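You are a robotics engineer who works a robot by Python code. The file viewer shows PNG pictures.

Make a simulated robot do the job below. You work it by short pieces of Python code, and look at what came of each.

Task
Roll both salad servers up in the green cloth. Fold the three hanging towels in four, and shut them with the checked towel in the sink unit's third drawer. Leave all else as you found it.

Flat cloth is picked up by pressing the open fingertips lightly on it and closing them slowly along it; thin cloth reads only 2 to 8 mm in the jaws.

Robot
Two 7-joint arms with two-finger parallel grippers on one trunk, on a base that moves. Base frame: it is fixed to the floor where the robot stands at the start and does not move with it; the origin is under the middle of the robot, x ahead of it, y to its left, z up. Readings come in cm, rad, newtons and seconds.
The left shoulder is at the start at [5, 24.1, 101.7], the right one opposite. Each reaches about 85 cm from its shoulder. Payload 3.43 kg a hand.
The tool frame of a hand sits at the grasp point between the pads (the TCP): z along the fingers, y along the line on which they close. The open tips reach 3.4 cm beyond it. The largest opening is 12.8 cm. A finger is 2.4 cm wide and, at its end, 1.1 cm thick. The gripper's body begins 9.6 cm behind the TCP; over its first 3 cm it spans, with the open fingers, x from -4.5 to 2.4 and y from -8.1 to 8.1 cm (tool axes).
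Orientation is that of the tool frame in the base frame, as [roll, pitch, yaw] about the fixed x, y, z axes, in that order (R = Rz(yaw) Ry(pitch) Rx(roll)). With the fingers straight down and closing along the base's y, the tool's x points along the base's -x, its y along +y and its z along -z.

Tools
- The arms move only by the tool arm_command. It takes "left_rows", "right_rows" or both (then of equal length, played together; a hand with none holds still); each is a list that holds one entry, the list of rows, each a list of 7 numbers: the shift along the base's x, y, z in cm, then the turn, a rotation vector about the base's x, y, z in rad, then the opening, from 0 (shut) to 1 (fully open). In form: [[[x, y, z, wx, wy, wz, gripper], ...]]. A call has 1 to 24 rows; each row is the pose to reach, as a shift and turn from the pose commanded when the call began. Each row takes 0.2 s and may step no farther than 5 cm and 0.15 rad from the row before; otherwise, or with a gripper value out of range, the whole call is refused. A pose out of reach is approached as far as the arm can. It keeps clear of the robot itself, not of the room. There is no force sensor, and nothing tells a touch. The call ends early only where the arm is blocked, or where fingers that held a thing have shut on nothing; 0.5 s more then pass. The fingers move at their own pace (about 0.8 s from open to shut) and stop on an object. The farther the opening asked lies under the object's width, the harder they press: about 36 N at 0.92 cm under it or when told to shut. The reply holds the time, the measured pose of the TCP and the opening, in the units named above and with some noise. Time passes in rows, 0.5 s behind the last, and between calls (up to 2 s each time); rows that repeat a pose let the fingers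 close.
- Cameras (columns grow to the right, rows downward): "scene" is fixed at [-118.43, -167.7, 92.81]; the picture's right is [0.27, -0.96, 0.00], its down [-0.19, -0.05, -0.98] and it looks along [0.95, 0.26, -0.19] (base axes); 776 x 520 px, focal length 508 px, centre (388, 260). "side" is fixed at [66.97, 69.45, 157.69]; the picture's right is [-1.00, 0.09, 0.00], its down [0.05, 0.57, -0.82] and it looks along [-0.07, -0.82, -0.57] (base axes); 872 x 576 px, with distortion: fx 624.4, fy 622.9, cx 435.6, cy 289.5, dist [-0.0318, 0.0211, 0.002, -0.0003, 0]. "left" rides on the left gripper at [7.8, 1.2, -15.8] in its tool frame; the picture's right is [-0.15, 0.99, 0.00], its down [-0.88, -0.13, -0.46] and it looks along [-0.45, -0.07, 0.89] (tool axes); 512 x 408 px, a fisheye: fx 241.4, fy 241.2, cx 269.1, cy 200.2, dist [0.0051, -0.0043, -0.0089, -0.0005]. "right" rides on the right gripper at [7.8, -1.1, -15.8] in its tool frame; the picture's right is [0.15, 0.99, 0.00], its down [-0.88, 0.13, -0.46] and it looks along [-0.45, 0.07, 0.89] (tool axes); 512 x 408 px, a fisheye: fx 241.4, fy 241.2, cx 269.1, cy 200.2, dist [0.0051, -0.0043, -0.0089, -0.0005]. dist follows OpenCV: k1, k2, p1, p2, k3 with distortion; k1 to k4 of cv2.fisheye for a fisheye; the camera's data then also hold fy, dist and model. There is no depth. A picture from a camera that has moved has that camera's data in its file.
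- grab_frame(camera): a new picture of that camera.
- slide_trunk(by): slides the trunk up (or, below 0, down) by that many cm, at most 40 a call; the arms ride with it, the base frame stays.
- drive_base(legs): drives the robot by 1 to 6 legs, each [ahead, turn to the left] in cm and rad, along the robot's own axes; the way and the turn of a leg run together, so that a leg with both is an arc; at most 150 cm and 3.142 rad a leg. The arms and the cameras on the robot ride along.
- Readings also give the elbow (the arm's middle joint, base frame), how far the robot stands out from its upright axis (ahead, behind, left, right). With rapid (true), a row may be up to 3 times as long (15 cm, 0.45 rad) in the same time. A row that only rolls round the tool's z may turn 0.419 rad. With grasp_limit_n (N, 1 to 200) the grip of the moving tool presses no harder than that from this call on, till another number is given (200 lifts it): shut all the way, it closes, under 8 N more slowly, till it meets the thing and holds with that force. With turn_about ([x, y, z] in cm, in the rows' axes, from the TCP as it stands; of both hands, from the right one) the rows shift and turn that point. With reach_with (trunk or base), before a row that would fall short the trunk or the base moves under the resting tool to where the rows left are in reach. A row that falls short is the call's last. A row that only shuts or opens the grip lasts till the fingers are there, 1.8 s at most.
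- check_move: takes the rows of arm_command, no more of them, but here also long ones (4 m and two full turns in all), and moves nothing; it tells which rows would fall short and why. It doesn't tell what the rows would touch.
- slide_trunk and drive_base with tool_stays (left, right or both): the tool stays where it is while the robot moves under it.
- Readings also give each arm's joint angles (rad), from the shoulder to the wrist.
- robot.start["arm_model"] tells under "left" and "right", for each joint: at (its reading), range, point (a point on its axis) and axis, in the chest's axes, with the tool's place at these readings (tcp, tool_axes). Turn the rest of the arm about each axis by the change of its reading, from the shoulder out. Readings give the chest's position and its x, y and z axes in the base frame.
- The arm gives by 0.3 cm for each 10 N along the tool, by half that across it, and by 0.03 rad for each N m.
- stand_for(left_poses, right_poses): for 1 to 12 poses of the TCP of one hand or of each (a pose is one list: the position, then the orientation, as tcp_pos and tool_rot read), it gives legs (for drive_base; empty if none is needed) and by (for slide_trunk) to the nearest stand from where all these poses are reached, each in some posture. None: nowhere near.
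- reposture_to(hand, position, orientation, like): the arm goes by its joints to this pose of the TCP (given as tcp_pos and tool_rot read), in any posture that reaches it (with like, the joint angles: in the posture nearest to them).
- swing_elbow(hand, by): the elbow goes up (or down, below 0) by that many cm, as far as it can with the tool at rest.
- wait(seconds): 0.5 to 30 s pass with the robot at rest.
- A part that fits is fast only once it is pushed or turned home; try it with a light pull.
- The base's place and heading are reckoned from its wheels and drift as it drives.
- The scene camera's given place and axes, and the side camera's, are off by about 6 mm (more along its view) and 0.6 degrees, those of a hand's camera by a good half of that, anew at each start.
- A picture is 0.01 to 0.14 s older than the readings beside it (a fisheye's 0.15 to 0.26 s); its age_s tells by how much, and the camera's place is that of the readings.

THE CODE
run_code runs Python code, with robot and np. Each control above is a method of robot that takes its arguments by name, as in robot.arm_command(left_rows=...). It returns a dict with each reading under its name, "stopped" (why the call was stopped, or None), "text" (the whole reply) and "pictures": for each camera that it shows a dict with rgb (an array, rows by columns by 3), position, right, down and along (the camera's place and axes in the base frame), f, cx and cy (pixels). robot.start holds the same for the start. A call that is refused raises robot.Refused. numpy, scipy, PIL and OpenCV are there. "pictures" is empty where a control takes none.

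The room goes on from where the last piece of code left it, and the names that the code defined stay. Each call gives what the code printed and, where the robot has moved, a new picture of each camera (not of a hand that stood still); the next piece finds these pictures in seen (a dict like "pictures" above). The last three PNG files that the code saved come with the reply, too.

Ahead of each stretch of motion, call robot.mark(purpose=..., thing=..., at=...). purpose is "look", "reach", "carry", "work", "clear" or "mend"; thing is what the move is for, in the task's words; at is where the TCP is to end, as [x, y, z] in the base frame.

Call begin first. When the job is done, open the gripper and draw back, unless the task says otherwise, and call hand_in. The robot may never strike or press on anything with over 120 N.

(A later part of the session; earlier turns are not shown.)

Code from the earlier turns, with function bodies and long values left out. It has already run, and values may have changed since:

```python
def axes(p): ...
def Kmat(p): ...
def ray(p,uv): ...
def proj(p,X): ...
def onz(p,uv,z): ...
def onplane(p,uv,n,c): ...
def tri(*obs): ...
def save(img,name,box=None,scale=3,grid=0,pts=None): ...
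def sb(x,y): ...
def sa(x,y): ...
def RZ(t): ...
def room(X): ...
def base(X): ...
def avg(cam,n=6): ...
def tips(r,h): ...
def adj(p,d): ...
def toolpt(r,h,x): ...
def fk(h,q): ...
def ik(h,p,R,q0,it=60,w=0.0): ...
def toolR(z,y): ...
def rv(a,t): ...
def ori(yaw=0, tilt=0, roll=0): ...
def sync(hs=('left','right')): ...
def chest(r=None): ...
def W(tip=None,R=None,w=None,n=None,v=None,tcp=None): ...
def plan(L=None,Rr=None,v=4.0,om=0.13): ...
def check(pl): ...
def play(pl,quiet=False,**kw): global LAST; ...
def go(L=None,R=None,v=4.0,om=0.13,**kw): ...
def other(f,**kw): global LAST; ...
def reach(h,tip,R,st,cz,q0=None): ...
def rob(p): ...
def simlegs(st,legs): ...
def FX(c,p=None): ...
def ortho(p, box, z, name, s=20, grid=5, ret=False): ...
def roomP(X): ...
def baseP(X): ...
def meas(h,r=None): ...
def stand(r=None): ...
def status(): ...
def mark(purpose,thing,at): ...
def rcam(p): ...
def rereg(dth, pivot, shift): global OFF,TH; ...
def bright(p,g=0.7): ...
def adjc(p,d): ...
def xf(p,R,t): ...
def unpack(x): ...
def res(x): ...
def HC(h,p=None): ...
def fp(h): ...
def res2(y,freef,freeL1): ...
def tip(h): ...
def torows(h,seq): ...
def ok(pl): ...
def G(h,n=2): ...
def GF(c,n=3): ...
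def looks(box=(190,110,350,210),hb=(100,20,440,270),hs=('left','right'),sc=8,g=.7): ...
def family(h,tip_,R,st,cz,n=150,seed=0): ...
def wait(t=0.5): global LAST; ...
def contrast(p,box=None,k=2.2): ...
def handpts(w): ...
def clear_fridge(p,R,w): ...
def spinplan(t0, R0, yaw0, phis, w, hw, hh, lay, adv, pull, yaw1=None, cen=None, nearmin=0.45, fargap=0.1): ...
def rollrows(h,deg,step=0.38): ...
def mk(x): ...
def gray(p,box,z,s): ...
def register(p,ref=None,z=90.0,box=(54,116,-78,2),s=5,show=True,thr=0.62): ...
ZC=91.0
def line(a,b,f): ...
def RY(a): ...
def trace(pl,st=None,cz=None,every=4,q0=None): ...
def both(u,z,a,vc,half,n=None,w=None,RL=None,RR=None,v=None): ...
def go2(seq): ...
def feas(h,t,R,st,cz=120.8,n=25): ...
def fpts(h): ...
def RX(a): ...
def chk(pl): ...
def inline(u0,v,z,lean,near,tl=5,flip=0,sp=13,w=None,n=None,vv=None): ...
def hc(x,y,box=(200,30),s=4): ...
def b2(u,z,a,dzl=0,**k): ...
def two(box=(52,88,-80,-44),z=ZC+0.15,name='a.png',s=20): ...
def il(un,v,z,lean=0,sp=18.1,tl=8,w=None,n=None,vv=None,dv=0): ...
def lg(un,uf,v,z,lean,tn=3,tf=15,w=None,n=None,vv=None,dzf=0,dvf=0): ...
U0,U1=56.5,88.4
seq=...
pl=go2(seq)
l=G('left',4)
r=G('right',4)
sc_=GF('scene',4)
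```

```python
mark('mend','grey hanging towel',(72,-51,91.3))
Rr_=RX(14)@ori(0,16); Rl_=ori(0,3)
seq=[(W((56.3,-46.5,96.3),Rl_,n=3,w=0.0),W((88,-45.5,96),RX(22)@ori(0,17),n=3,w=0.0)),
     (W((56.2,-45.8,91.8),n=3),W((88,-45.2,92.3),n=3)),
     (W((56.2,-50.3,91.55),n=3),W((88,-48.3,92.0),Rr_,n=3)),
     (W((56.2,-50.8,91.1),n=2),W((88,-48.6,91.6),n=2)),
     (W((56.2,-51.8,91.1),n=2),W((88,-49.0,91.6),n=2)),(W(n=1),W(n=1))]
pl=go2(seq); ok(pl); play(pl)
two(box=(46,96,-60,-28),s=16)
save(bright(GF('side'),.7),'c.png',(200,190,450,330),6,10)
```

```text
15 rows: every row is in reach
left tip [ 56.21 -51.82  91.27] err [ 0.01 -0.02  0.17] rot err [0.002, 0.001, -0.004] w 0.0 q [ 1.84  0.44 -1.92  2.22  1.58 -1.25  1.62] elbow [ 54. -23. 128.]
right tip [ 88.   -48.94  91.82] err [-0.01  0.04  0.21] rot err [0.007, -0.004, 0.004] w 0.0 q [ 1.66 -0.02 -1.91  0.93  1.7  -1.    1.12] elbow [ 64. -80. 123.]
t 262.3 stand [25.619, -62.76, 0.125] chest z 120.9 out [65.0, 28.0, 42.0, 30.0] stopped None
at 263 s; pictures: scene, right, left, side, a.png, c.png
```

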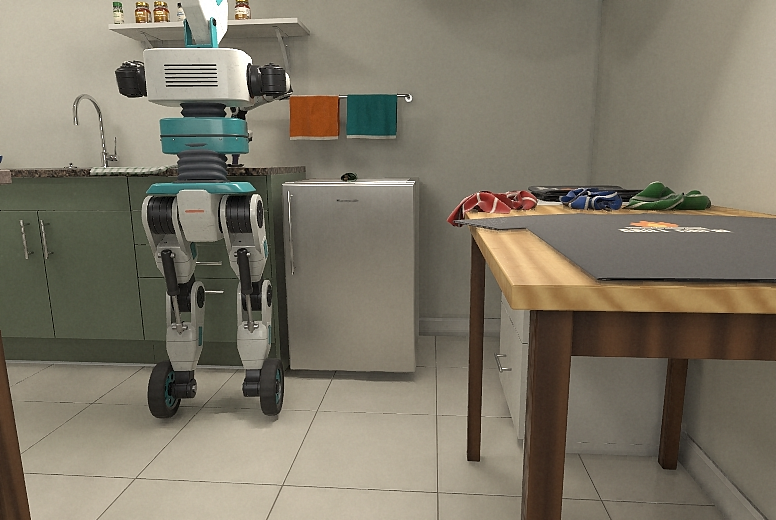

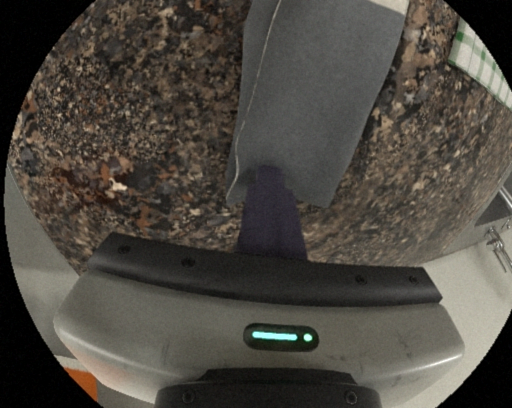

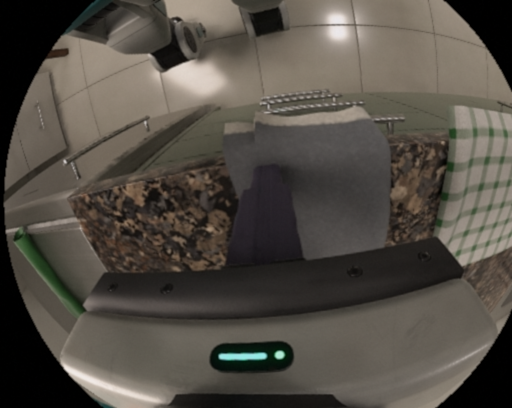

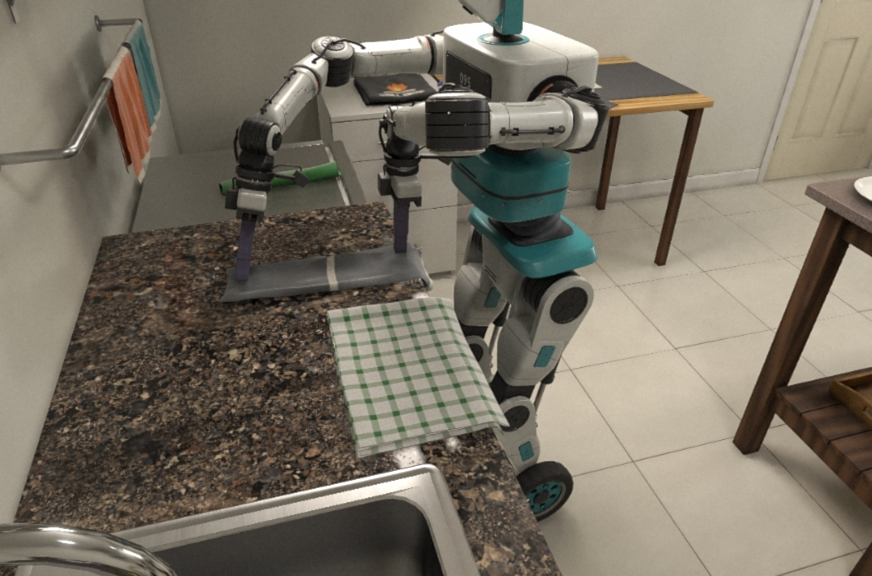

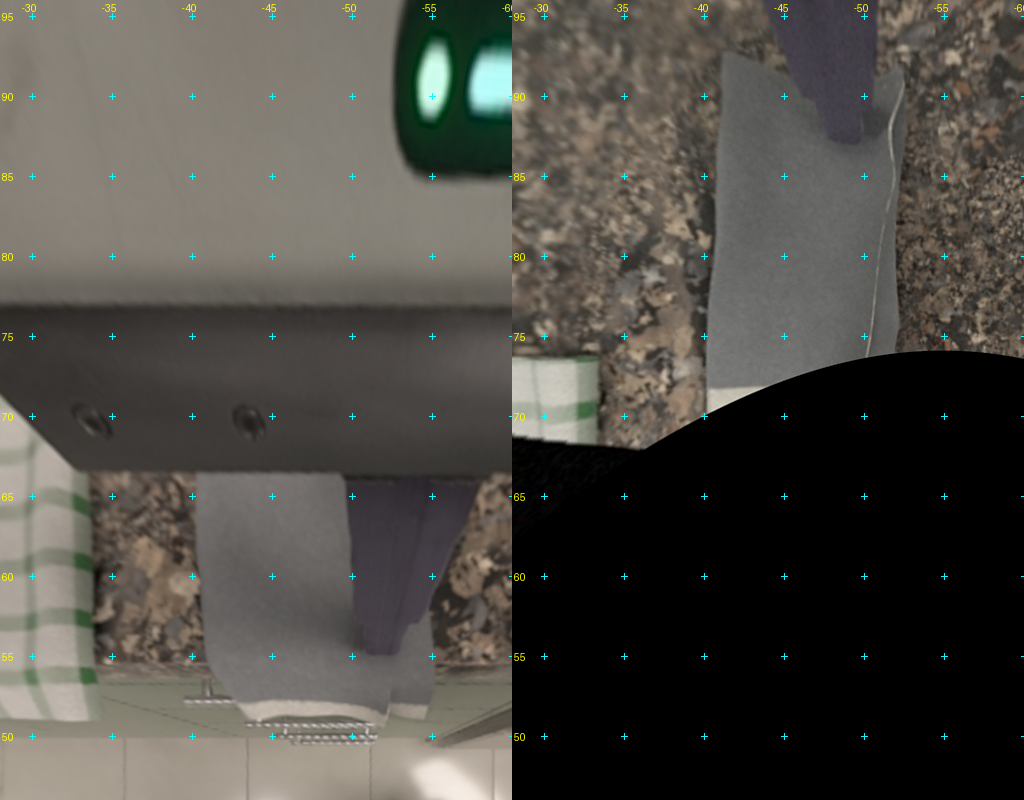

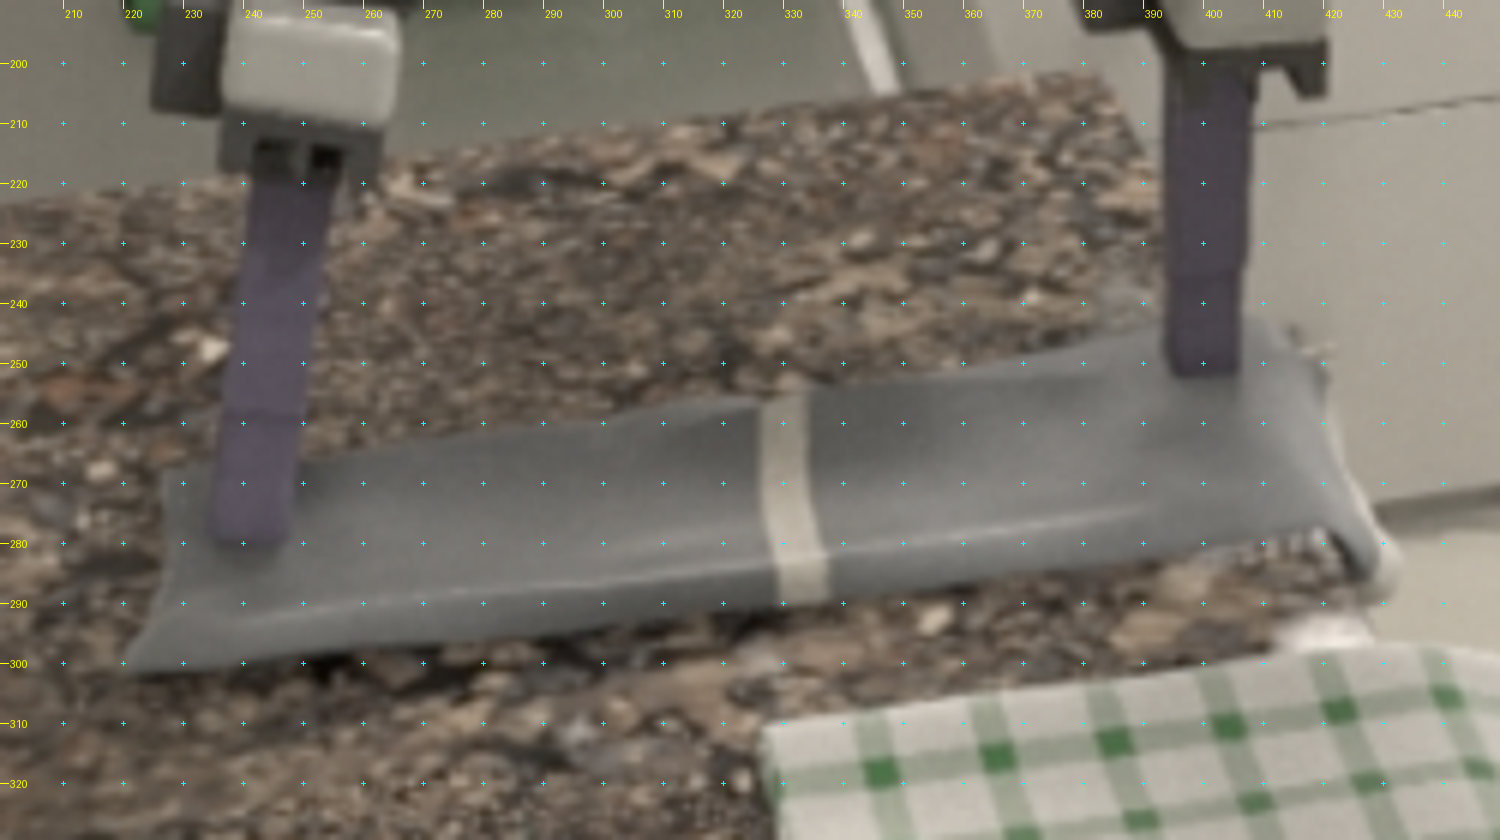

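```python
mark('carry','grey hanging towel',(72,-39.3,91.5))
Rr_=RX(32)@ori(0,16)
seq=[(W((56.3,-50.5,93),n=1),W((87.8,-48.2,93.4),RX(20)@ori(0,16),n=1)),(W((56.4,-45,93),n=2),W((87.5,-44.8,93.4),Rr_,n=2)),
     (W((56.4,-44.8,91.1),n=2),W((87.5,-44.6,91.85),n=2)),(W((56.4,-39.3,91.1),n=5),W((87.5,-38.9,91.85),n=5)),(W(n=1),W(n=1)),
     (W((57,-39.5,95),n=2),W((87.5,-39.8,96),n=2)),(W(n=1),W(n=1))]
pl=go2(seq); ok(pl); play(pl)
two(box=(46,96,-60,-28),s=16)
save(bright(GF('side'),.7),'c.png',(200,190,450,330),6,10)
```

```text
14 rows: every row is in reach
left tip [ 57.   -39.54  95.08] err [ 0.02 -0.04  0.08] rot err [-0.0, 0.003, -0.004] w 0.0 q [ 1.96  0.9  -1.96  2.31  1.66 -1.34  1.22] elbow [ 44. -13. 128.]
right tip [ 87.48 -39.8   96.  ] err [-0.02 -0.01 -0.01] rot err [0.005, 0.001, 0.0] w 0.0 q [ 1.62 -0.06 -1.8   0.89  1.78 -0.8   1.12] elbow [ 64. -79. 122.]
t 266.4 stand [25.619, -62.76, 0.125] chest z 120.96 out [66.0, 28.0, 54.0, 29.0] stopped None
at 267 s; pictures: scene, right, left, side, a.png, c.png
```

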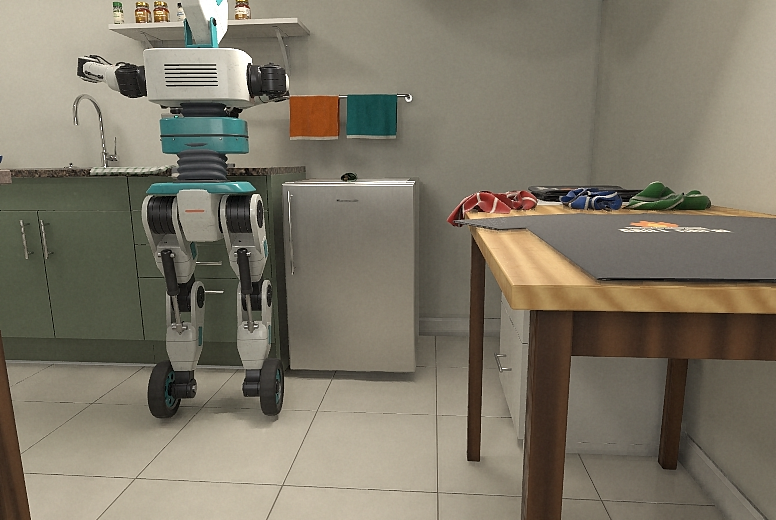

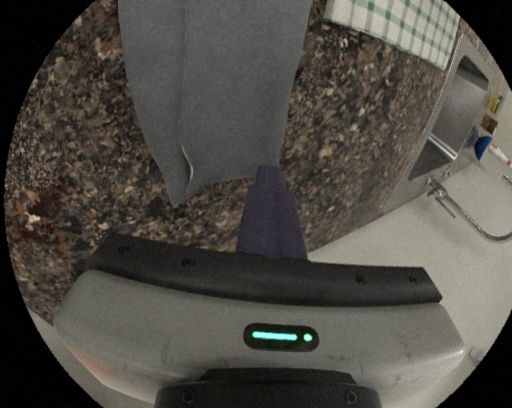

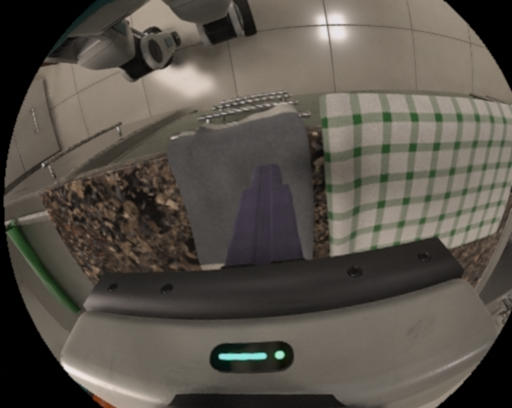

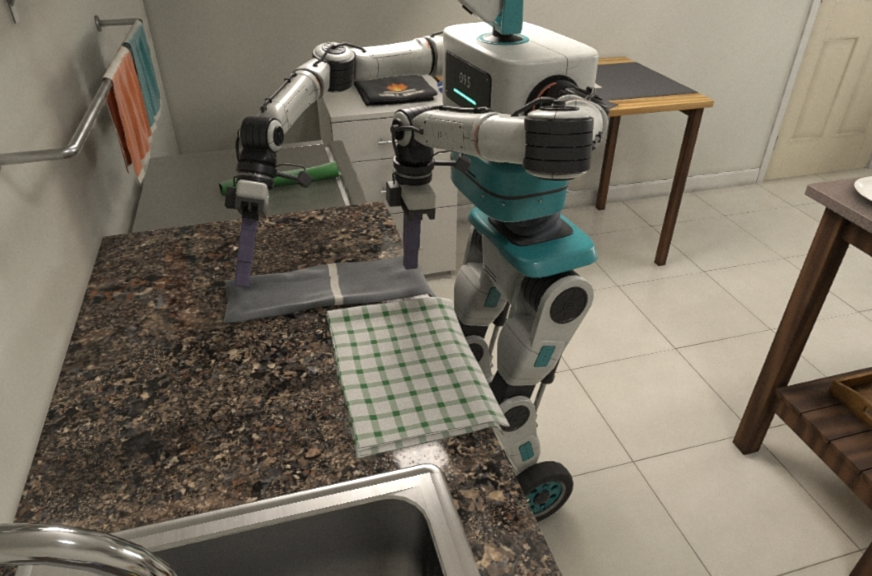

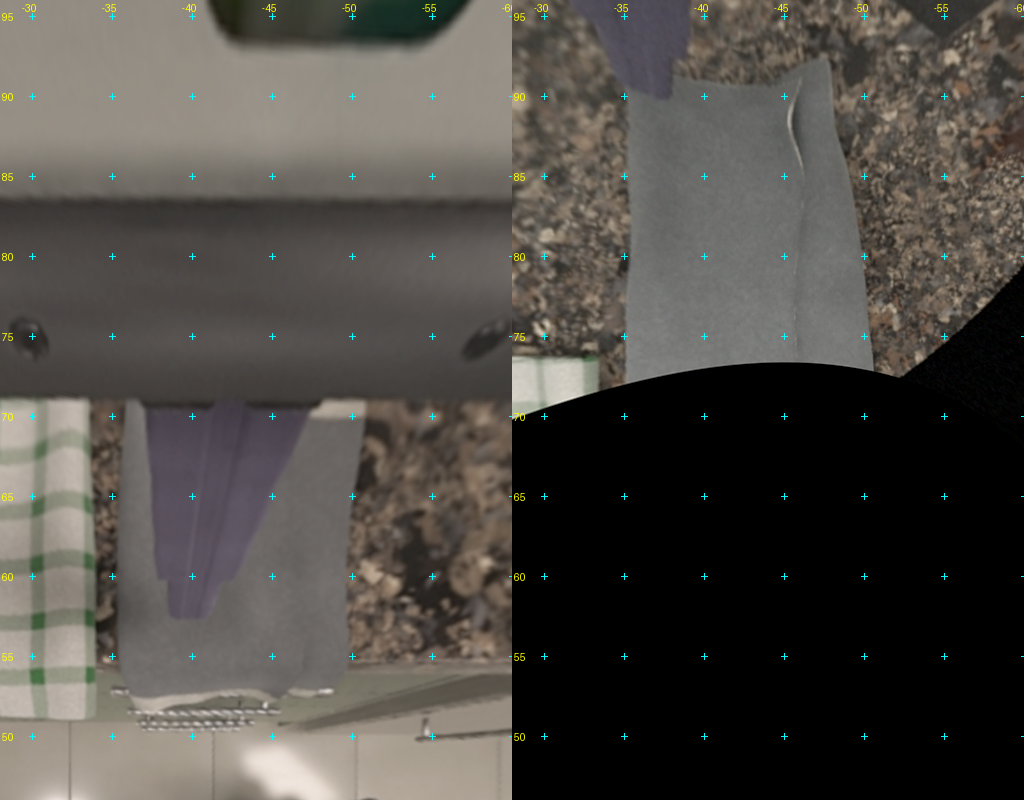

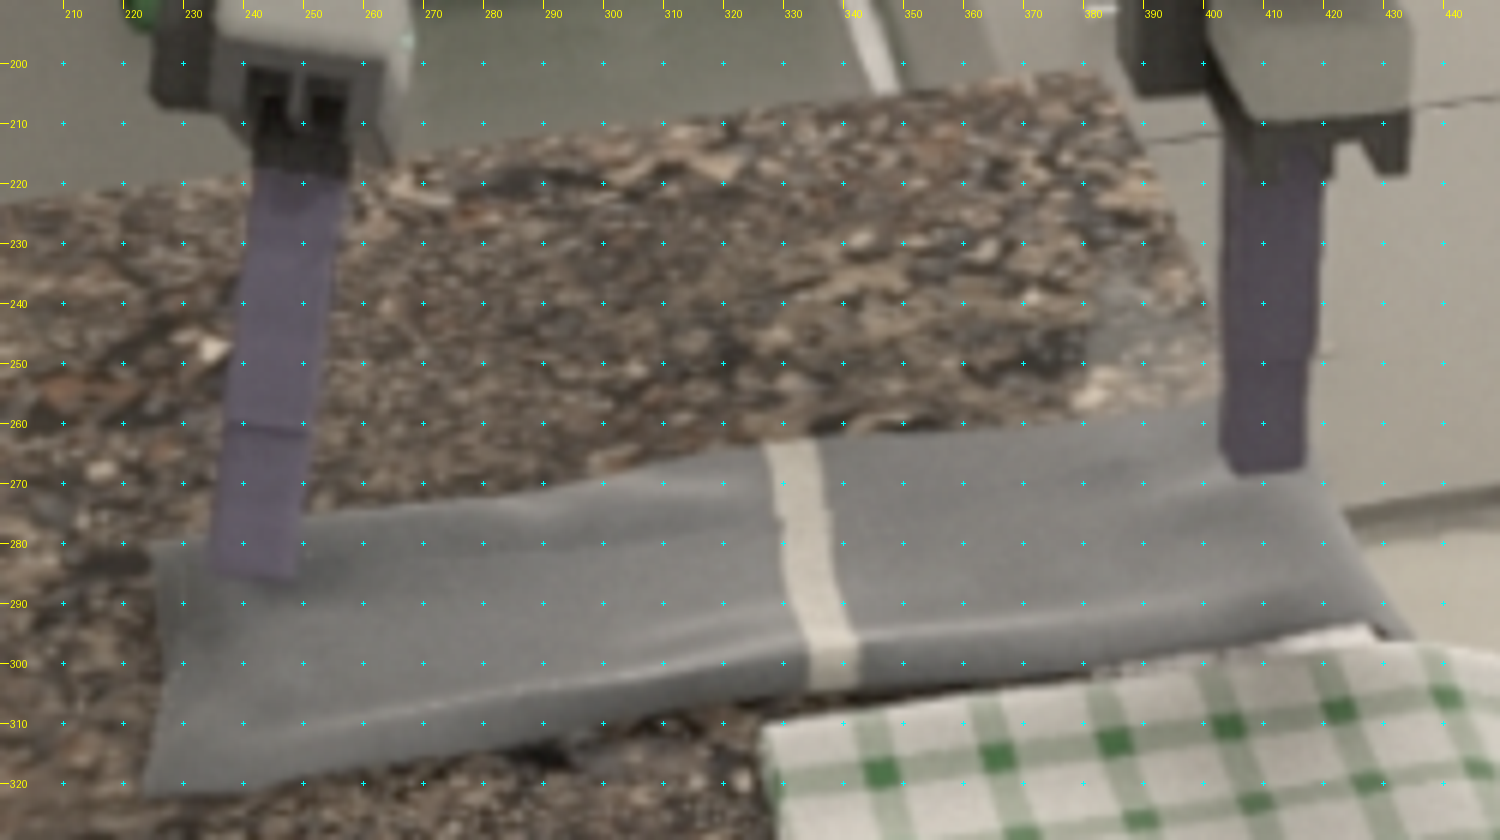

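```python
mark('mend','grey hanging towel',(71,-46.7,91.3))
seq=[(W((62,-46.7,93.5),RX(1.2)@ori(0,5),n=4,w=5.5),W((80.5,-46.7,93.8),RX(1.2)@ori(0,14),n=4,w=5.5)),(W(n=1),W(n=1))]
pl=go2(seq); ok(pl); play(pl)
l=G('left',4); r=G('right',4)
ortho(contrast(l) if False else l,(52,70,-56,-34),ZC+0.15,'a.png',s=36,grid=2); ortho(r,(66,90,-56,-34),ZC+0.15,'b.png',s=36,grid=2)
ortho(GF('side',4),(50,95,-56,-32),ZC+0.15,'c.png',s=22)
```

```text
6 rows: every row is in reach
left tip [ 61.95 -46.72  93.54] err [-0.04 -0.02  0.04] rot err [-0.0, 0.002, -0.002] w 5.52 q [ 1.89  0.58 -1.93  2.11  1.63 -1.29  1.36] elbow [ 51. -20. 129.]
right tip [ 80.51 -46.78  93.79] err [ 0.01 -0.07 -0.01] rot err [-0.002, 0.0, 0.003] w 5.5 q [ 1.78 -0.21 -1.98  0.95  1.78 -1.24  1.26] elbow [ 62. -74. 126.]
t 268.2 stand [25.619, -62.76, 0.125] chest z 120.76 out [58.0, 28.0, 46.0, 30.0] stopped None
at 268 s; pictures: scene, right, left, side, a.png, b.png, c.png
```

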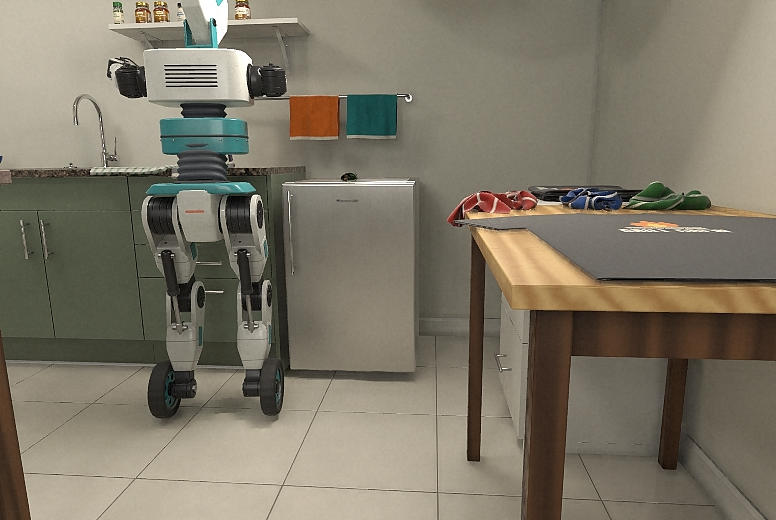

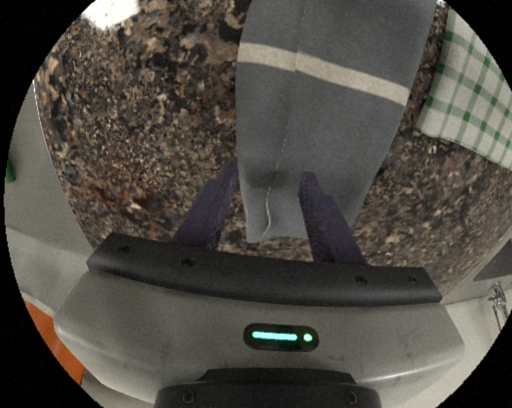

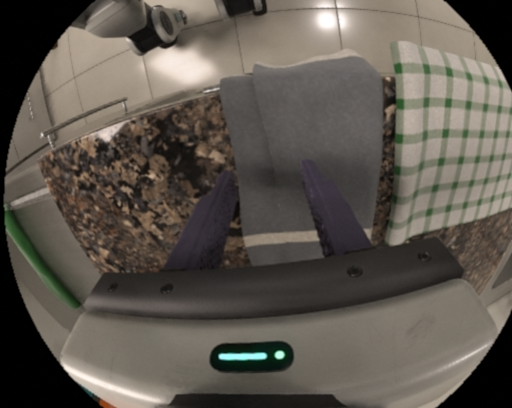

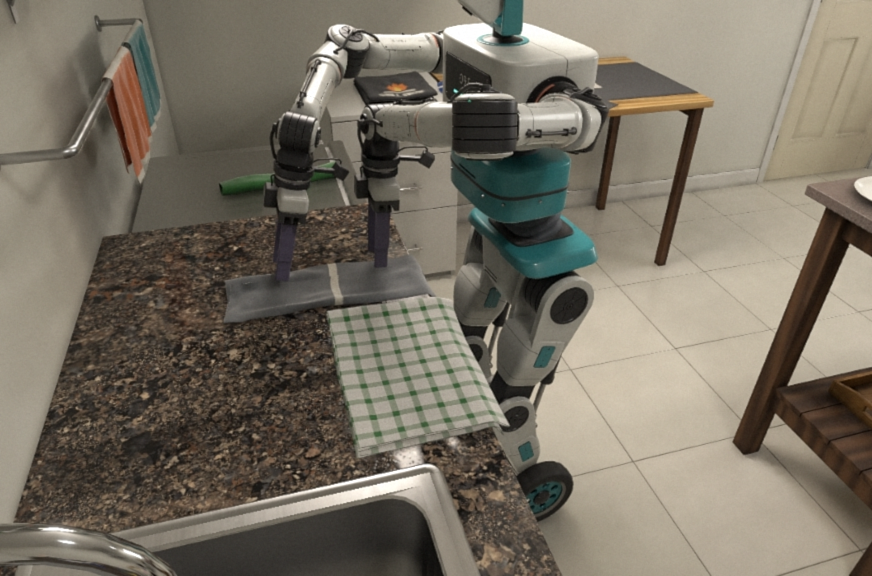

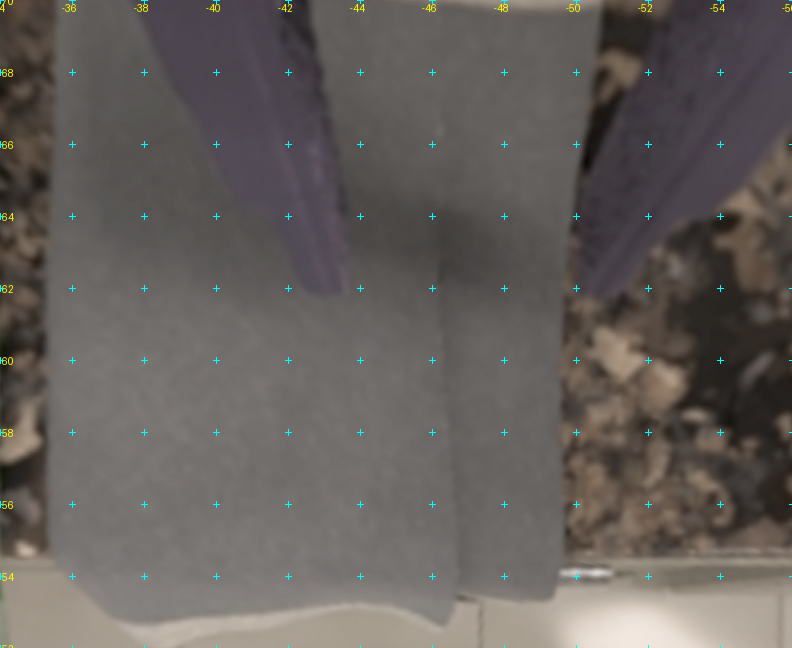

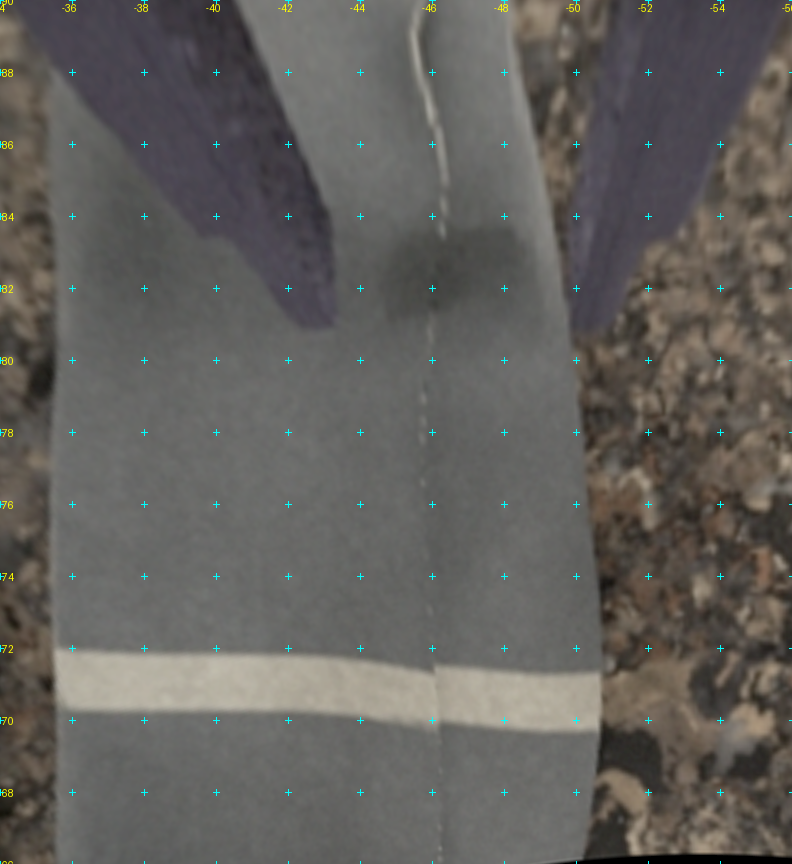

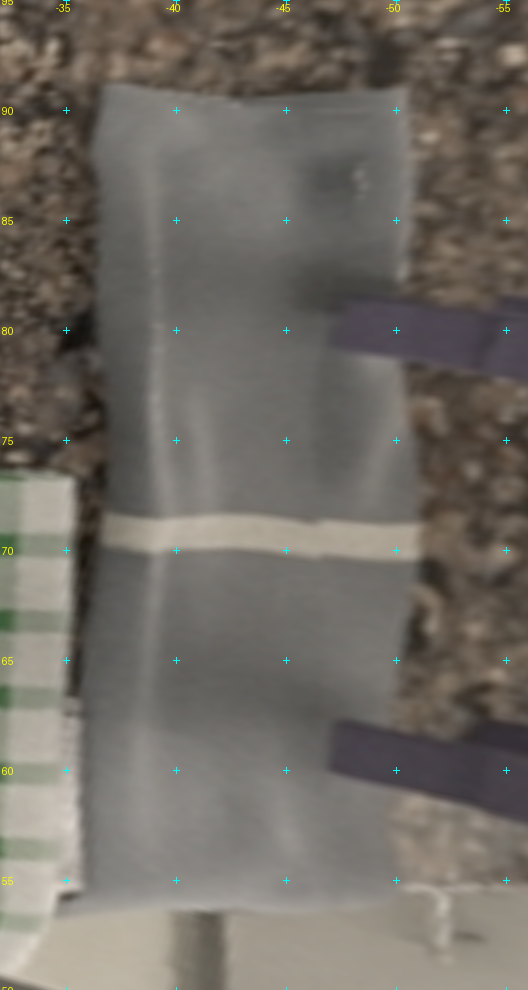

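```python
seq=[(W((61.5,-46.75,91.8),RX(1.0)@ori(0,4),n=2,w=4.5),W((80.5,-46.8,92.0),RX(0.9)@ori(0,14),n=2,w=5.0)),
     (W((61.5,-46.75,90.97),n=2),W((80.5,-46.8,91.17),n=2)),(W(n=1),W(n=1))]
pl=go2(seq); ok(pl); play(pl)
seq=[(W((61.5,-46.75,90.97),RX(2.0)@ori(0,4),n=5,w=1.8),W((80.5,-46.8,91.17),RX(2.1)@ori(0,14),n=5,w=1.7)),(W(n=2),W(n=2))]
play(go2(seq))
l=G('left',4); r=G('right',4)
ortho(l,(52,70,-56,-34),ZC+0.15,'a.png',s=30,grid=2); ortho(r,(66,90,-56,-34),ZC+0.15,'b.png',s=30,grid=2)
save(bright(GF('side'),.7),'c.png',(200,190,450,330),6,10)
```

```text
5 rows: every row is in reach
left tip [ 61.49 -46.85  91.27] err [-0.01 -0.1   0.3 ] rot err [0.0, -0.002, -0.005] w 4.44 q [ 1.84  0.57 -1.96  2.11  1.58 -1.26  1.38] elbow [ 52. -20. 127.]
right tip [ 80.52 -46.81  91.47] err [ 0.02 -0.02  0.3 ] rot err [0.003, -0.002, 0.003] w 4.99 q [ 1.73 -0.22 -2.    0.94  1.74 -1.21  1.27] elbow [ 62. -74. 125.]
t 269.5 stand [25.619, -62.76, 0.125] chest z 120.78 out [58.0, 28.0, 46.0, 30.0] stopped None
left tip [ 61.49 -46.81  91.26] err [-0.01 -0.05  0.29] rot err [-0.003, 0.002, 0.002] w 1.78 q [ 1.86  0.55 -1.97  2.1   1.59 -1.26  1.38] elbow [ 52. -20. 128.]
right tip [ 80.49 -46.83  91.48] err [-0.02 -0.03  0.3 ] rot err [-0.001, -0.004, 0.003] w 1.66 q [ 1.74 -0.2  -1.99  0.97  1.74 -1.19  1.29] elbow [ 62. -74. 125.]
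t 271.0 stand [25.619, -62.76, 0.125] chest z 120.71 out [58.0, 28.0, 45.0, 30.0] stopped None
at 271 s; pictures: scene, right, left, side, a.png, b.png, c.png
```

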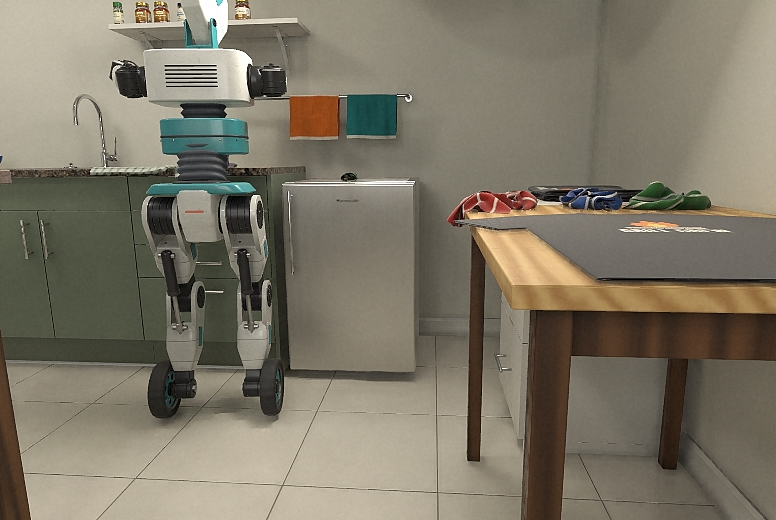

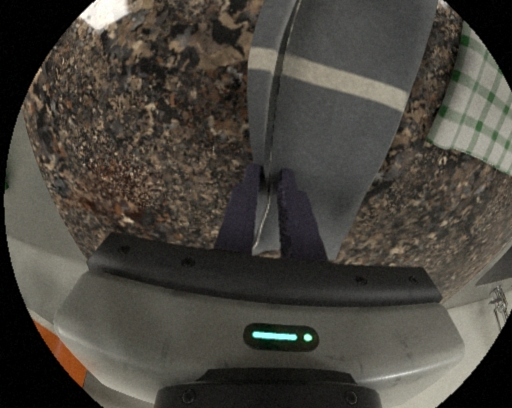

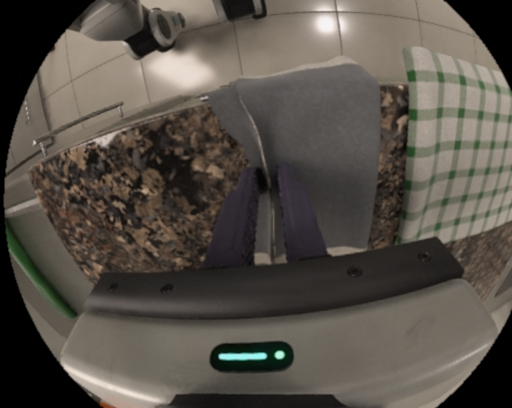

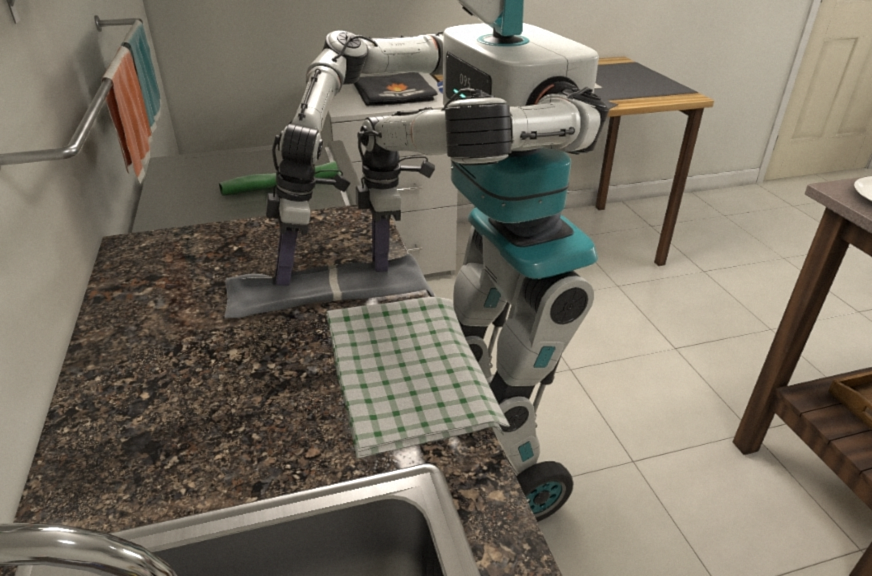

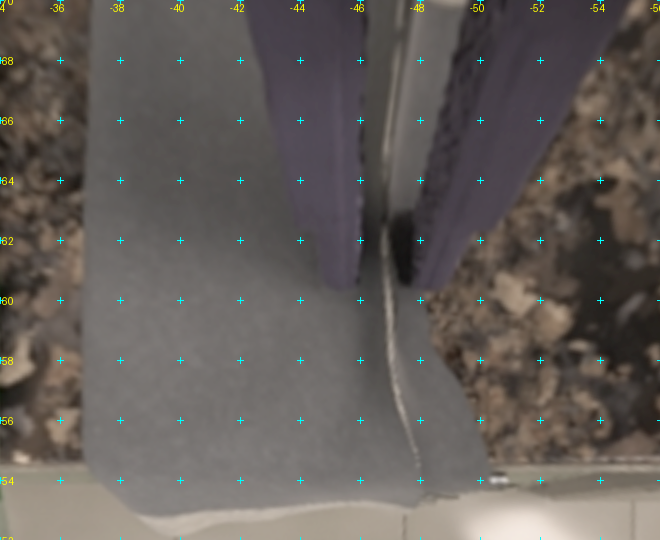

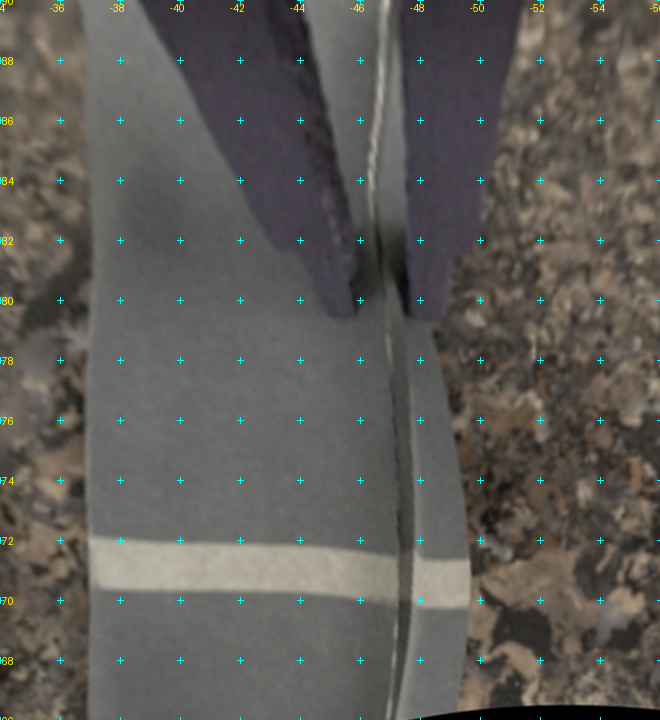

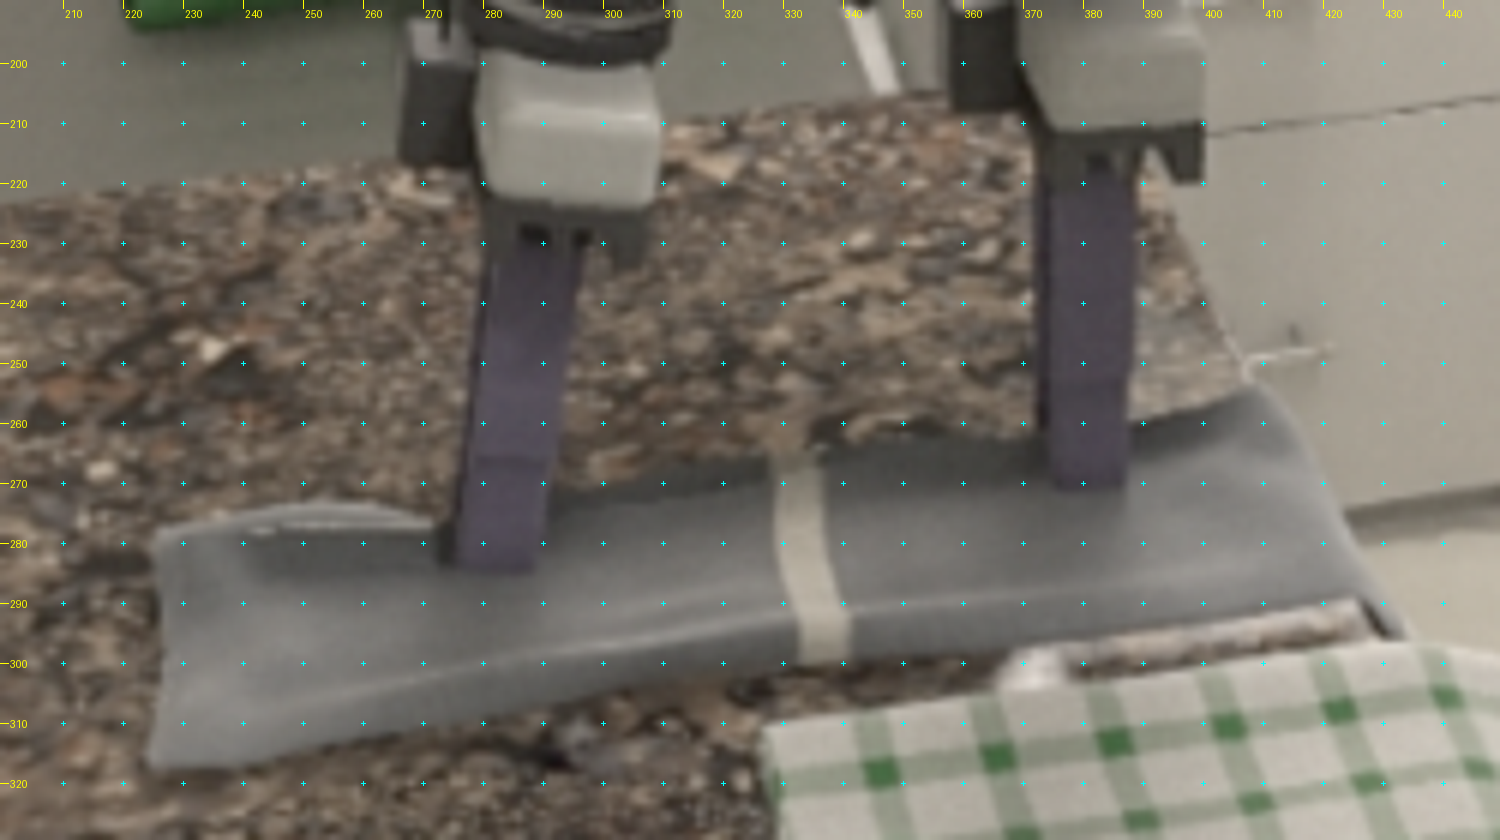

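```python
seq=[(W((61.5,-48.1,90.97),RX(1.0)@ori(0,4),n=5,w=4.5),W((80.5,-48.45,91.17),RX(0.9)@ori(0,14),n=5,w=5.0)),(W(n=2),W(n=2))]
play(go2(seq))
l=G('left',4); r=G('right',4)
ortho(l,(52,70,-56,-34),ZC+0.15,'a.png',s=30,grid=2); ortho(r,(66,90,-56,-34),ZC+0.15,'b.png',s=30,grid=2)
save(bright(GF('side'),.7),'c.png',(200,190,450,330),6,10)
```

```text
left tip [ 61.49 -48.12  91.27] err [-0.01 -0.02  0.3 ] rot err [0.002, -0.002, 0.002] w 4.51 q [ 1.85  0.52 -1.96  2.09  1.59 -1.25  1.41] elbow [ 52. -21. 128.]
right tip [ 80.49 -48.39  91.47] err [-0.01  0.04  0.3 ] rot err [0.003, 0.001, 0.006] w 4.97 q [ 1.75 -0.16 -1.99  1.03  1.73 -1.2   1.29] elbow [ 62. -76. 125.]
t 272.5 stand [25.619, -62.76, 0.125] chest z 120.71 out [58.0, 28.0, 45.0, 30.0] stopped None
at 273 s; pictures: scene, right, left, side, a.png, b.png, c.png
```

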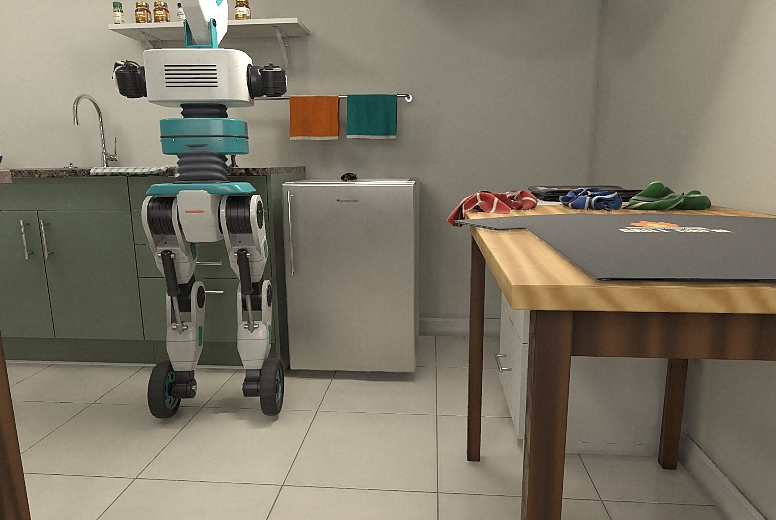

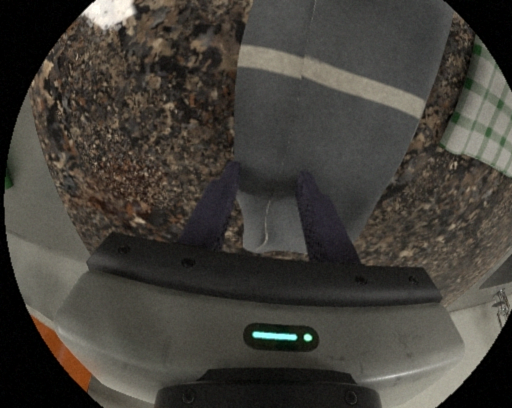

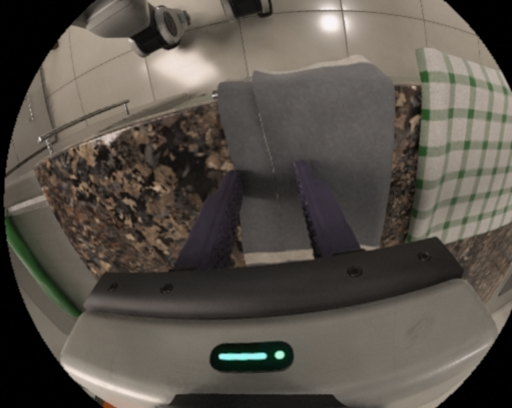

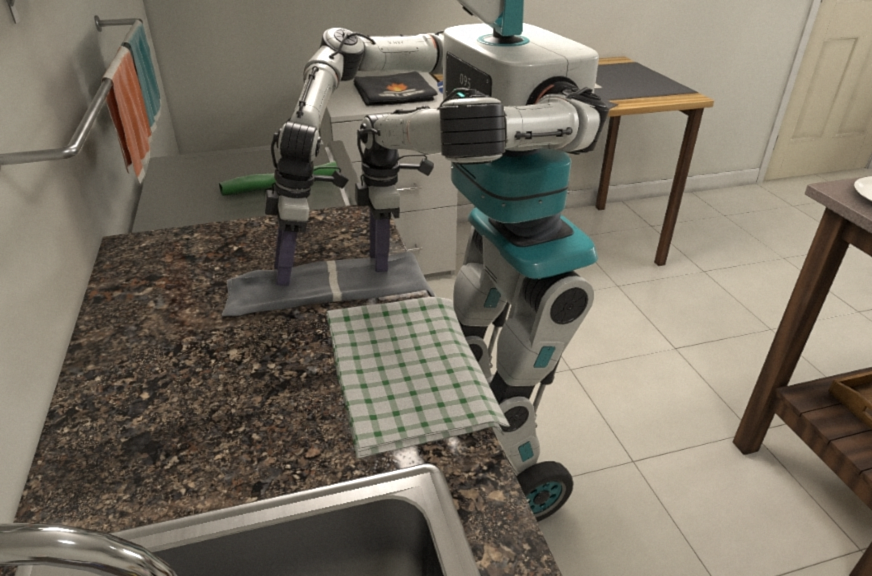

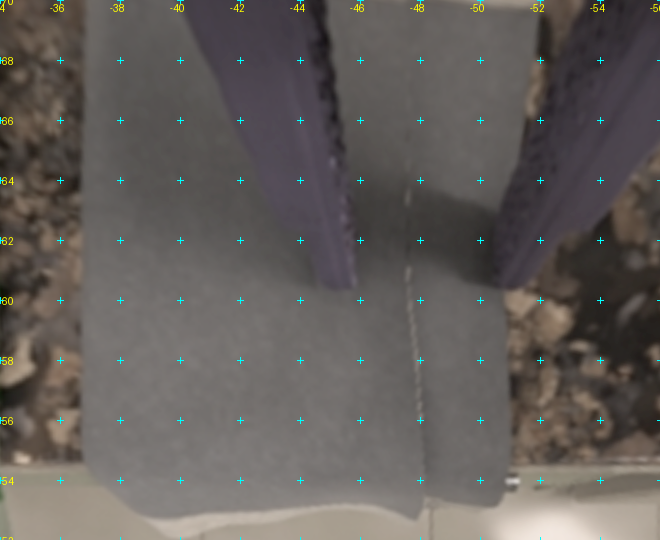

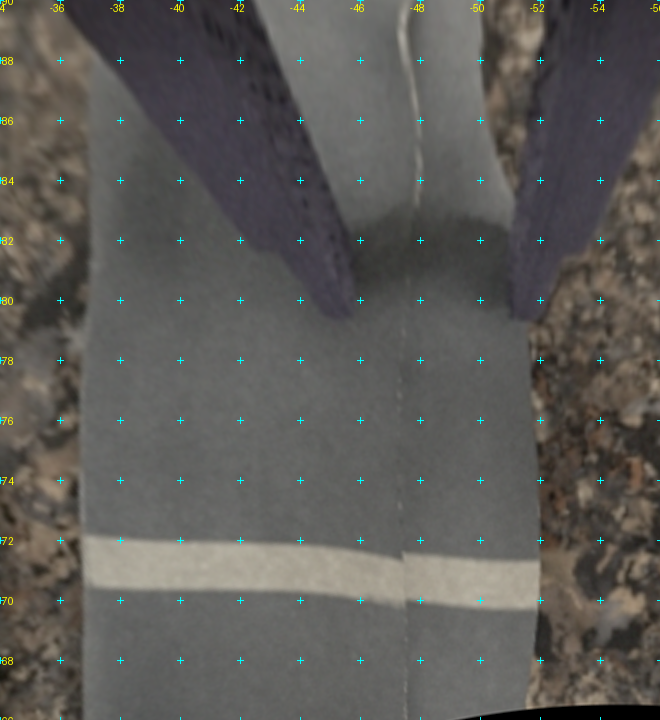

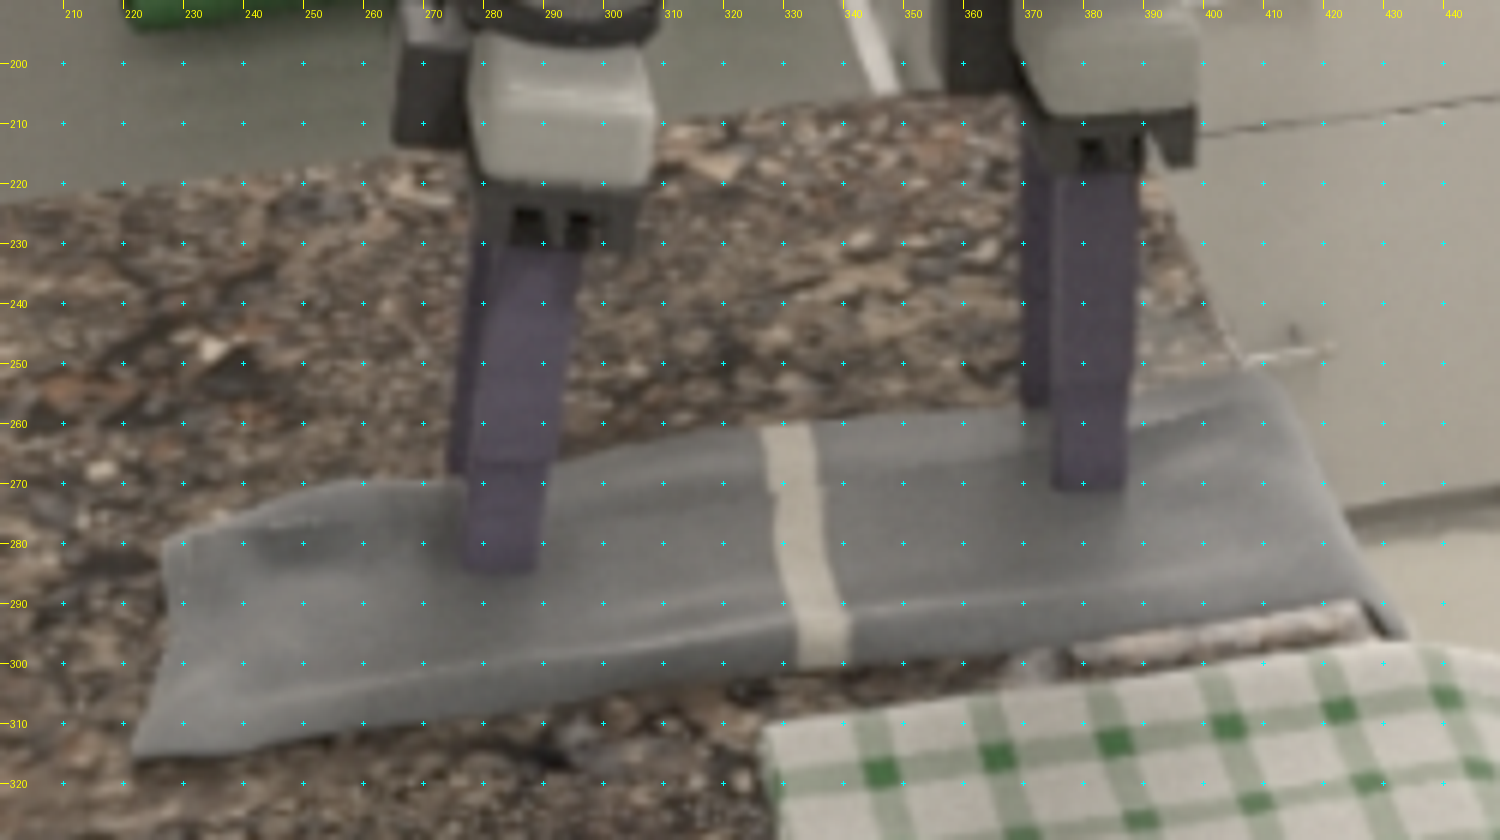

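```python
mark('mend','grey hanging towel',(71,-47,91.8))
seq=[(W((61.5,-47.6,92.0),n=1),W((80.5,-47.9,92.2),n=1)),(W((61.5,-44.9,92.0),ori(0,3),n=2,w=3),W((80.5,-44.8,92.2),ori(0,10),n=2,w=3)),
     (W((61.5,-44.9,91.08),n=2),W((80.5,-44.8,91.22),n=2)),(W(n=1),W(n=1))]
pl=go2(seq); ok(pl); play(pl)
play(go2([(W(w=0,n=6),W(w=0,n=6)),(W(n=1),W(n=1))]))
l=G('left',4); r=G('right',4)
ortho(l,(52,70,-56,-34),ZC+0.15,'a.png',s=30,grid=2); ortho(r,(66,90,-56,-34),ZC+0.15,'b.png',s=30,grid=2)
```

```text
6 rows: right hand would fall short: row 3, 4, 5, 6 (row 3: the arm would meet the robot's body; short by 0.7 cm and 0.017 rad; no clear posture reaches the last pose from here; it does with the base 10.0 cm ahead and 0.0 to the left and the trunk moved by -15.0; it does with the tool turned by [0.244, 0.052, 0.052] rad about the base axes; with reach_with the robot looks for a place from which the rows are in reach)
Traceback (most recent call last):
  File "code114", line 4, in <module>
    pl=go2(seq); ok(pl); play(pl)
                 ~~^^^^
  File "code24", line 12, in ok
    if 'every row is in reach' not in t or 'short' in t: raise RuntimeError('not in reach')
                                                         ^^^^^^^^^^^^^^^^^^^^^^^^^^^^^^^^^^
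RuntimeError: not in reach
at 273 s; pictures: scene, side
```

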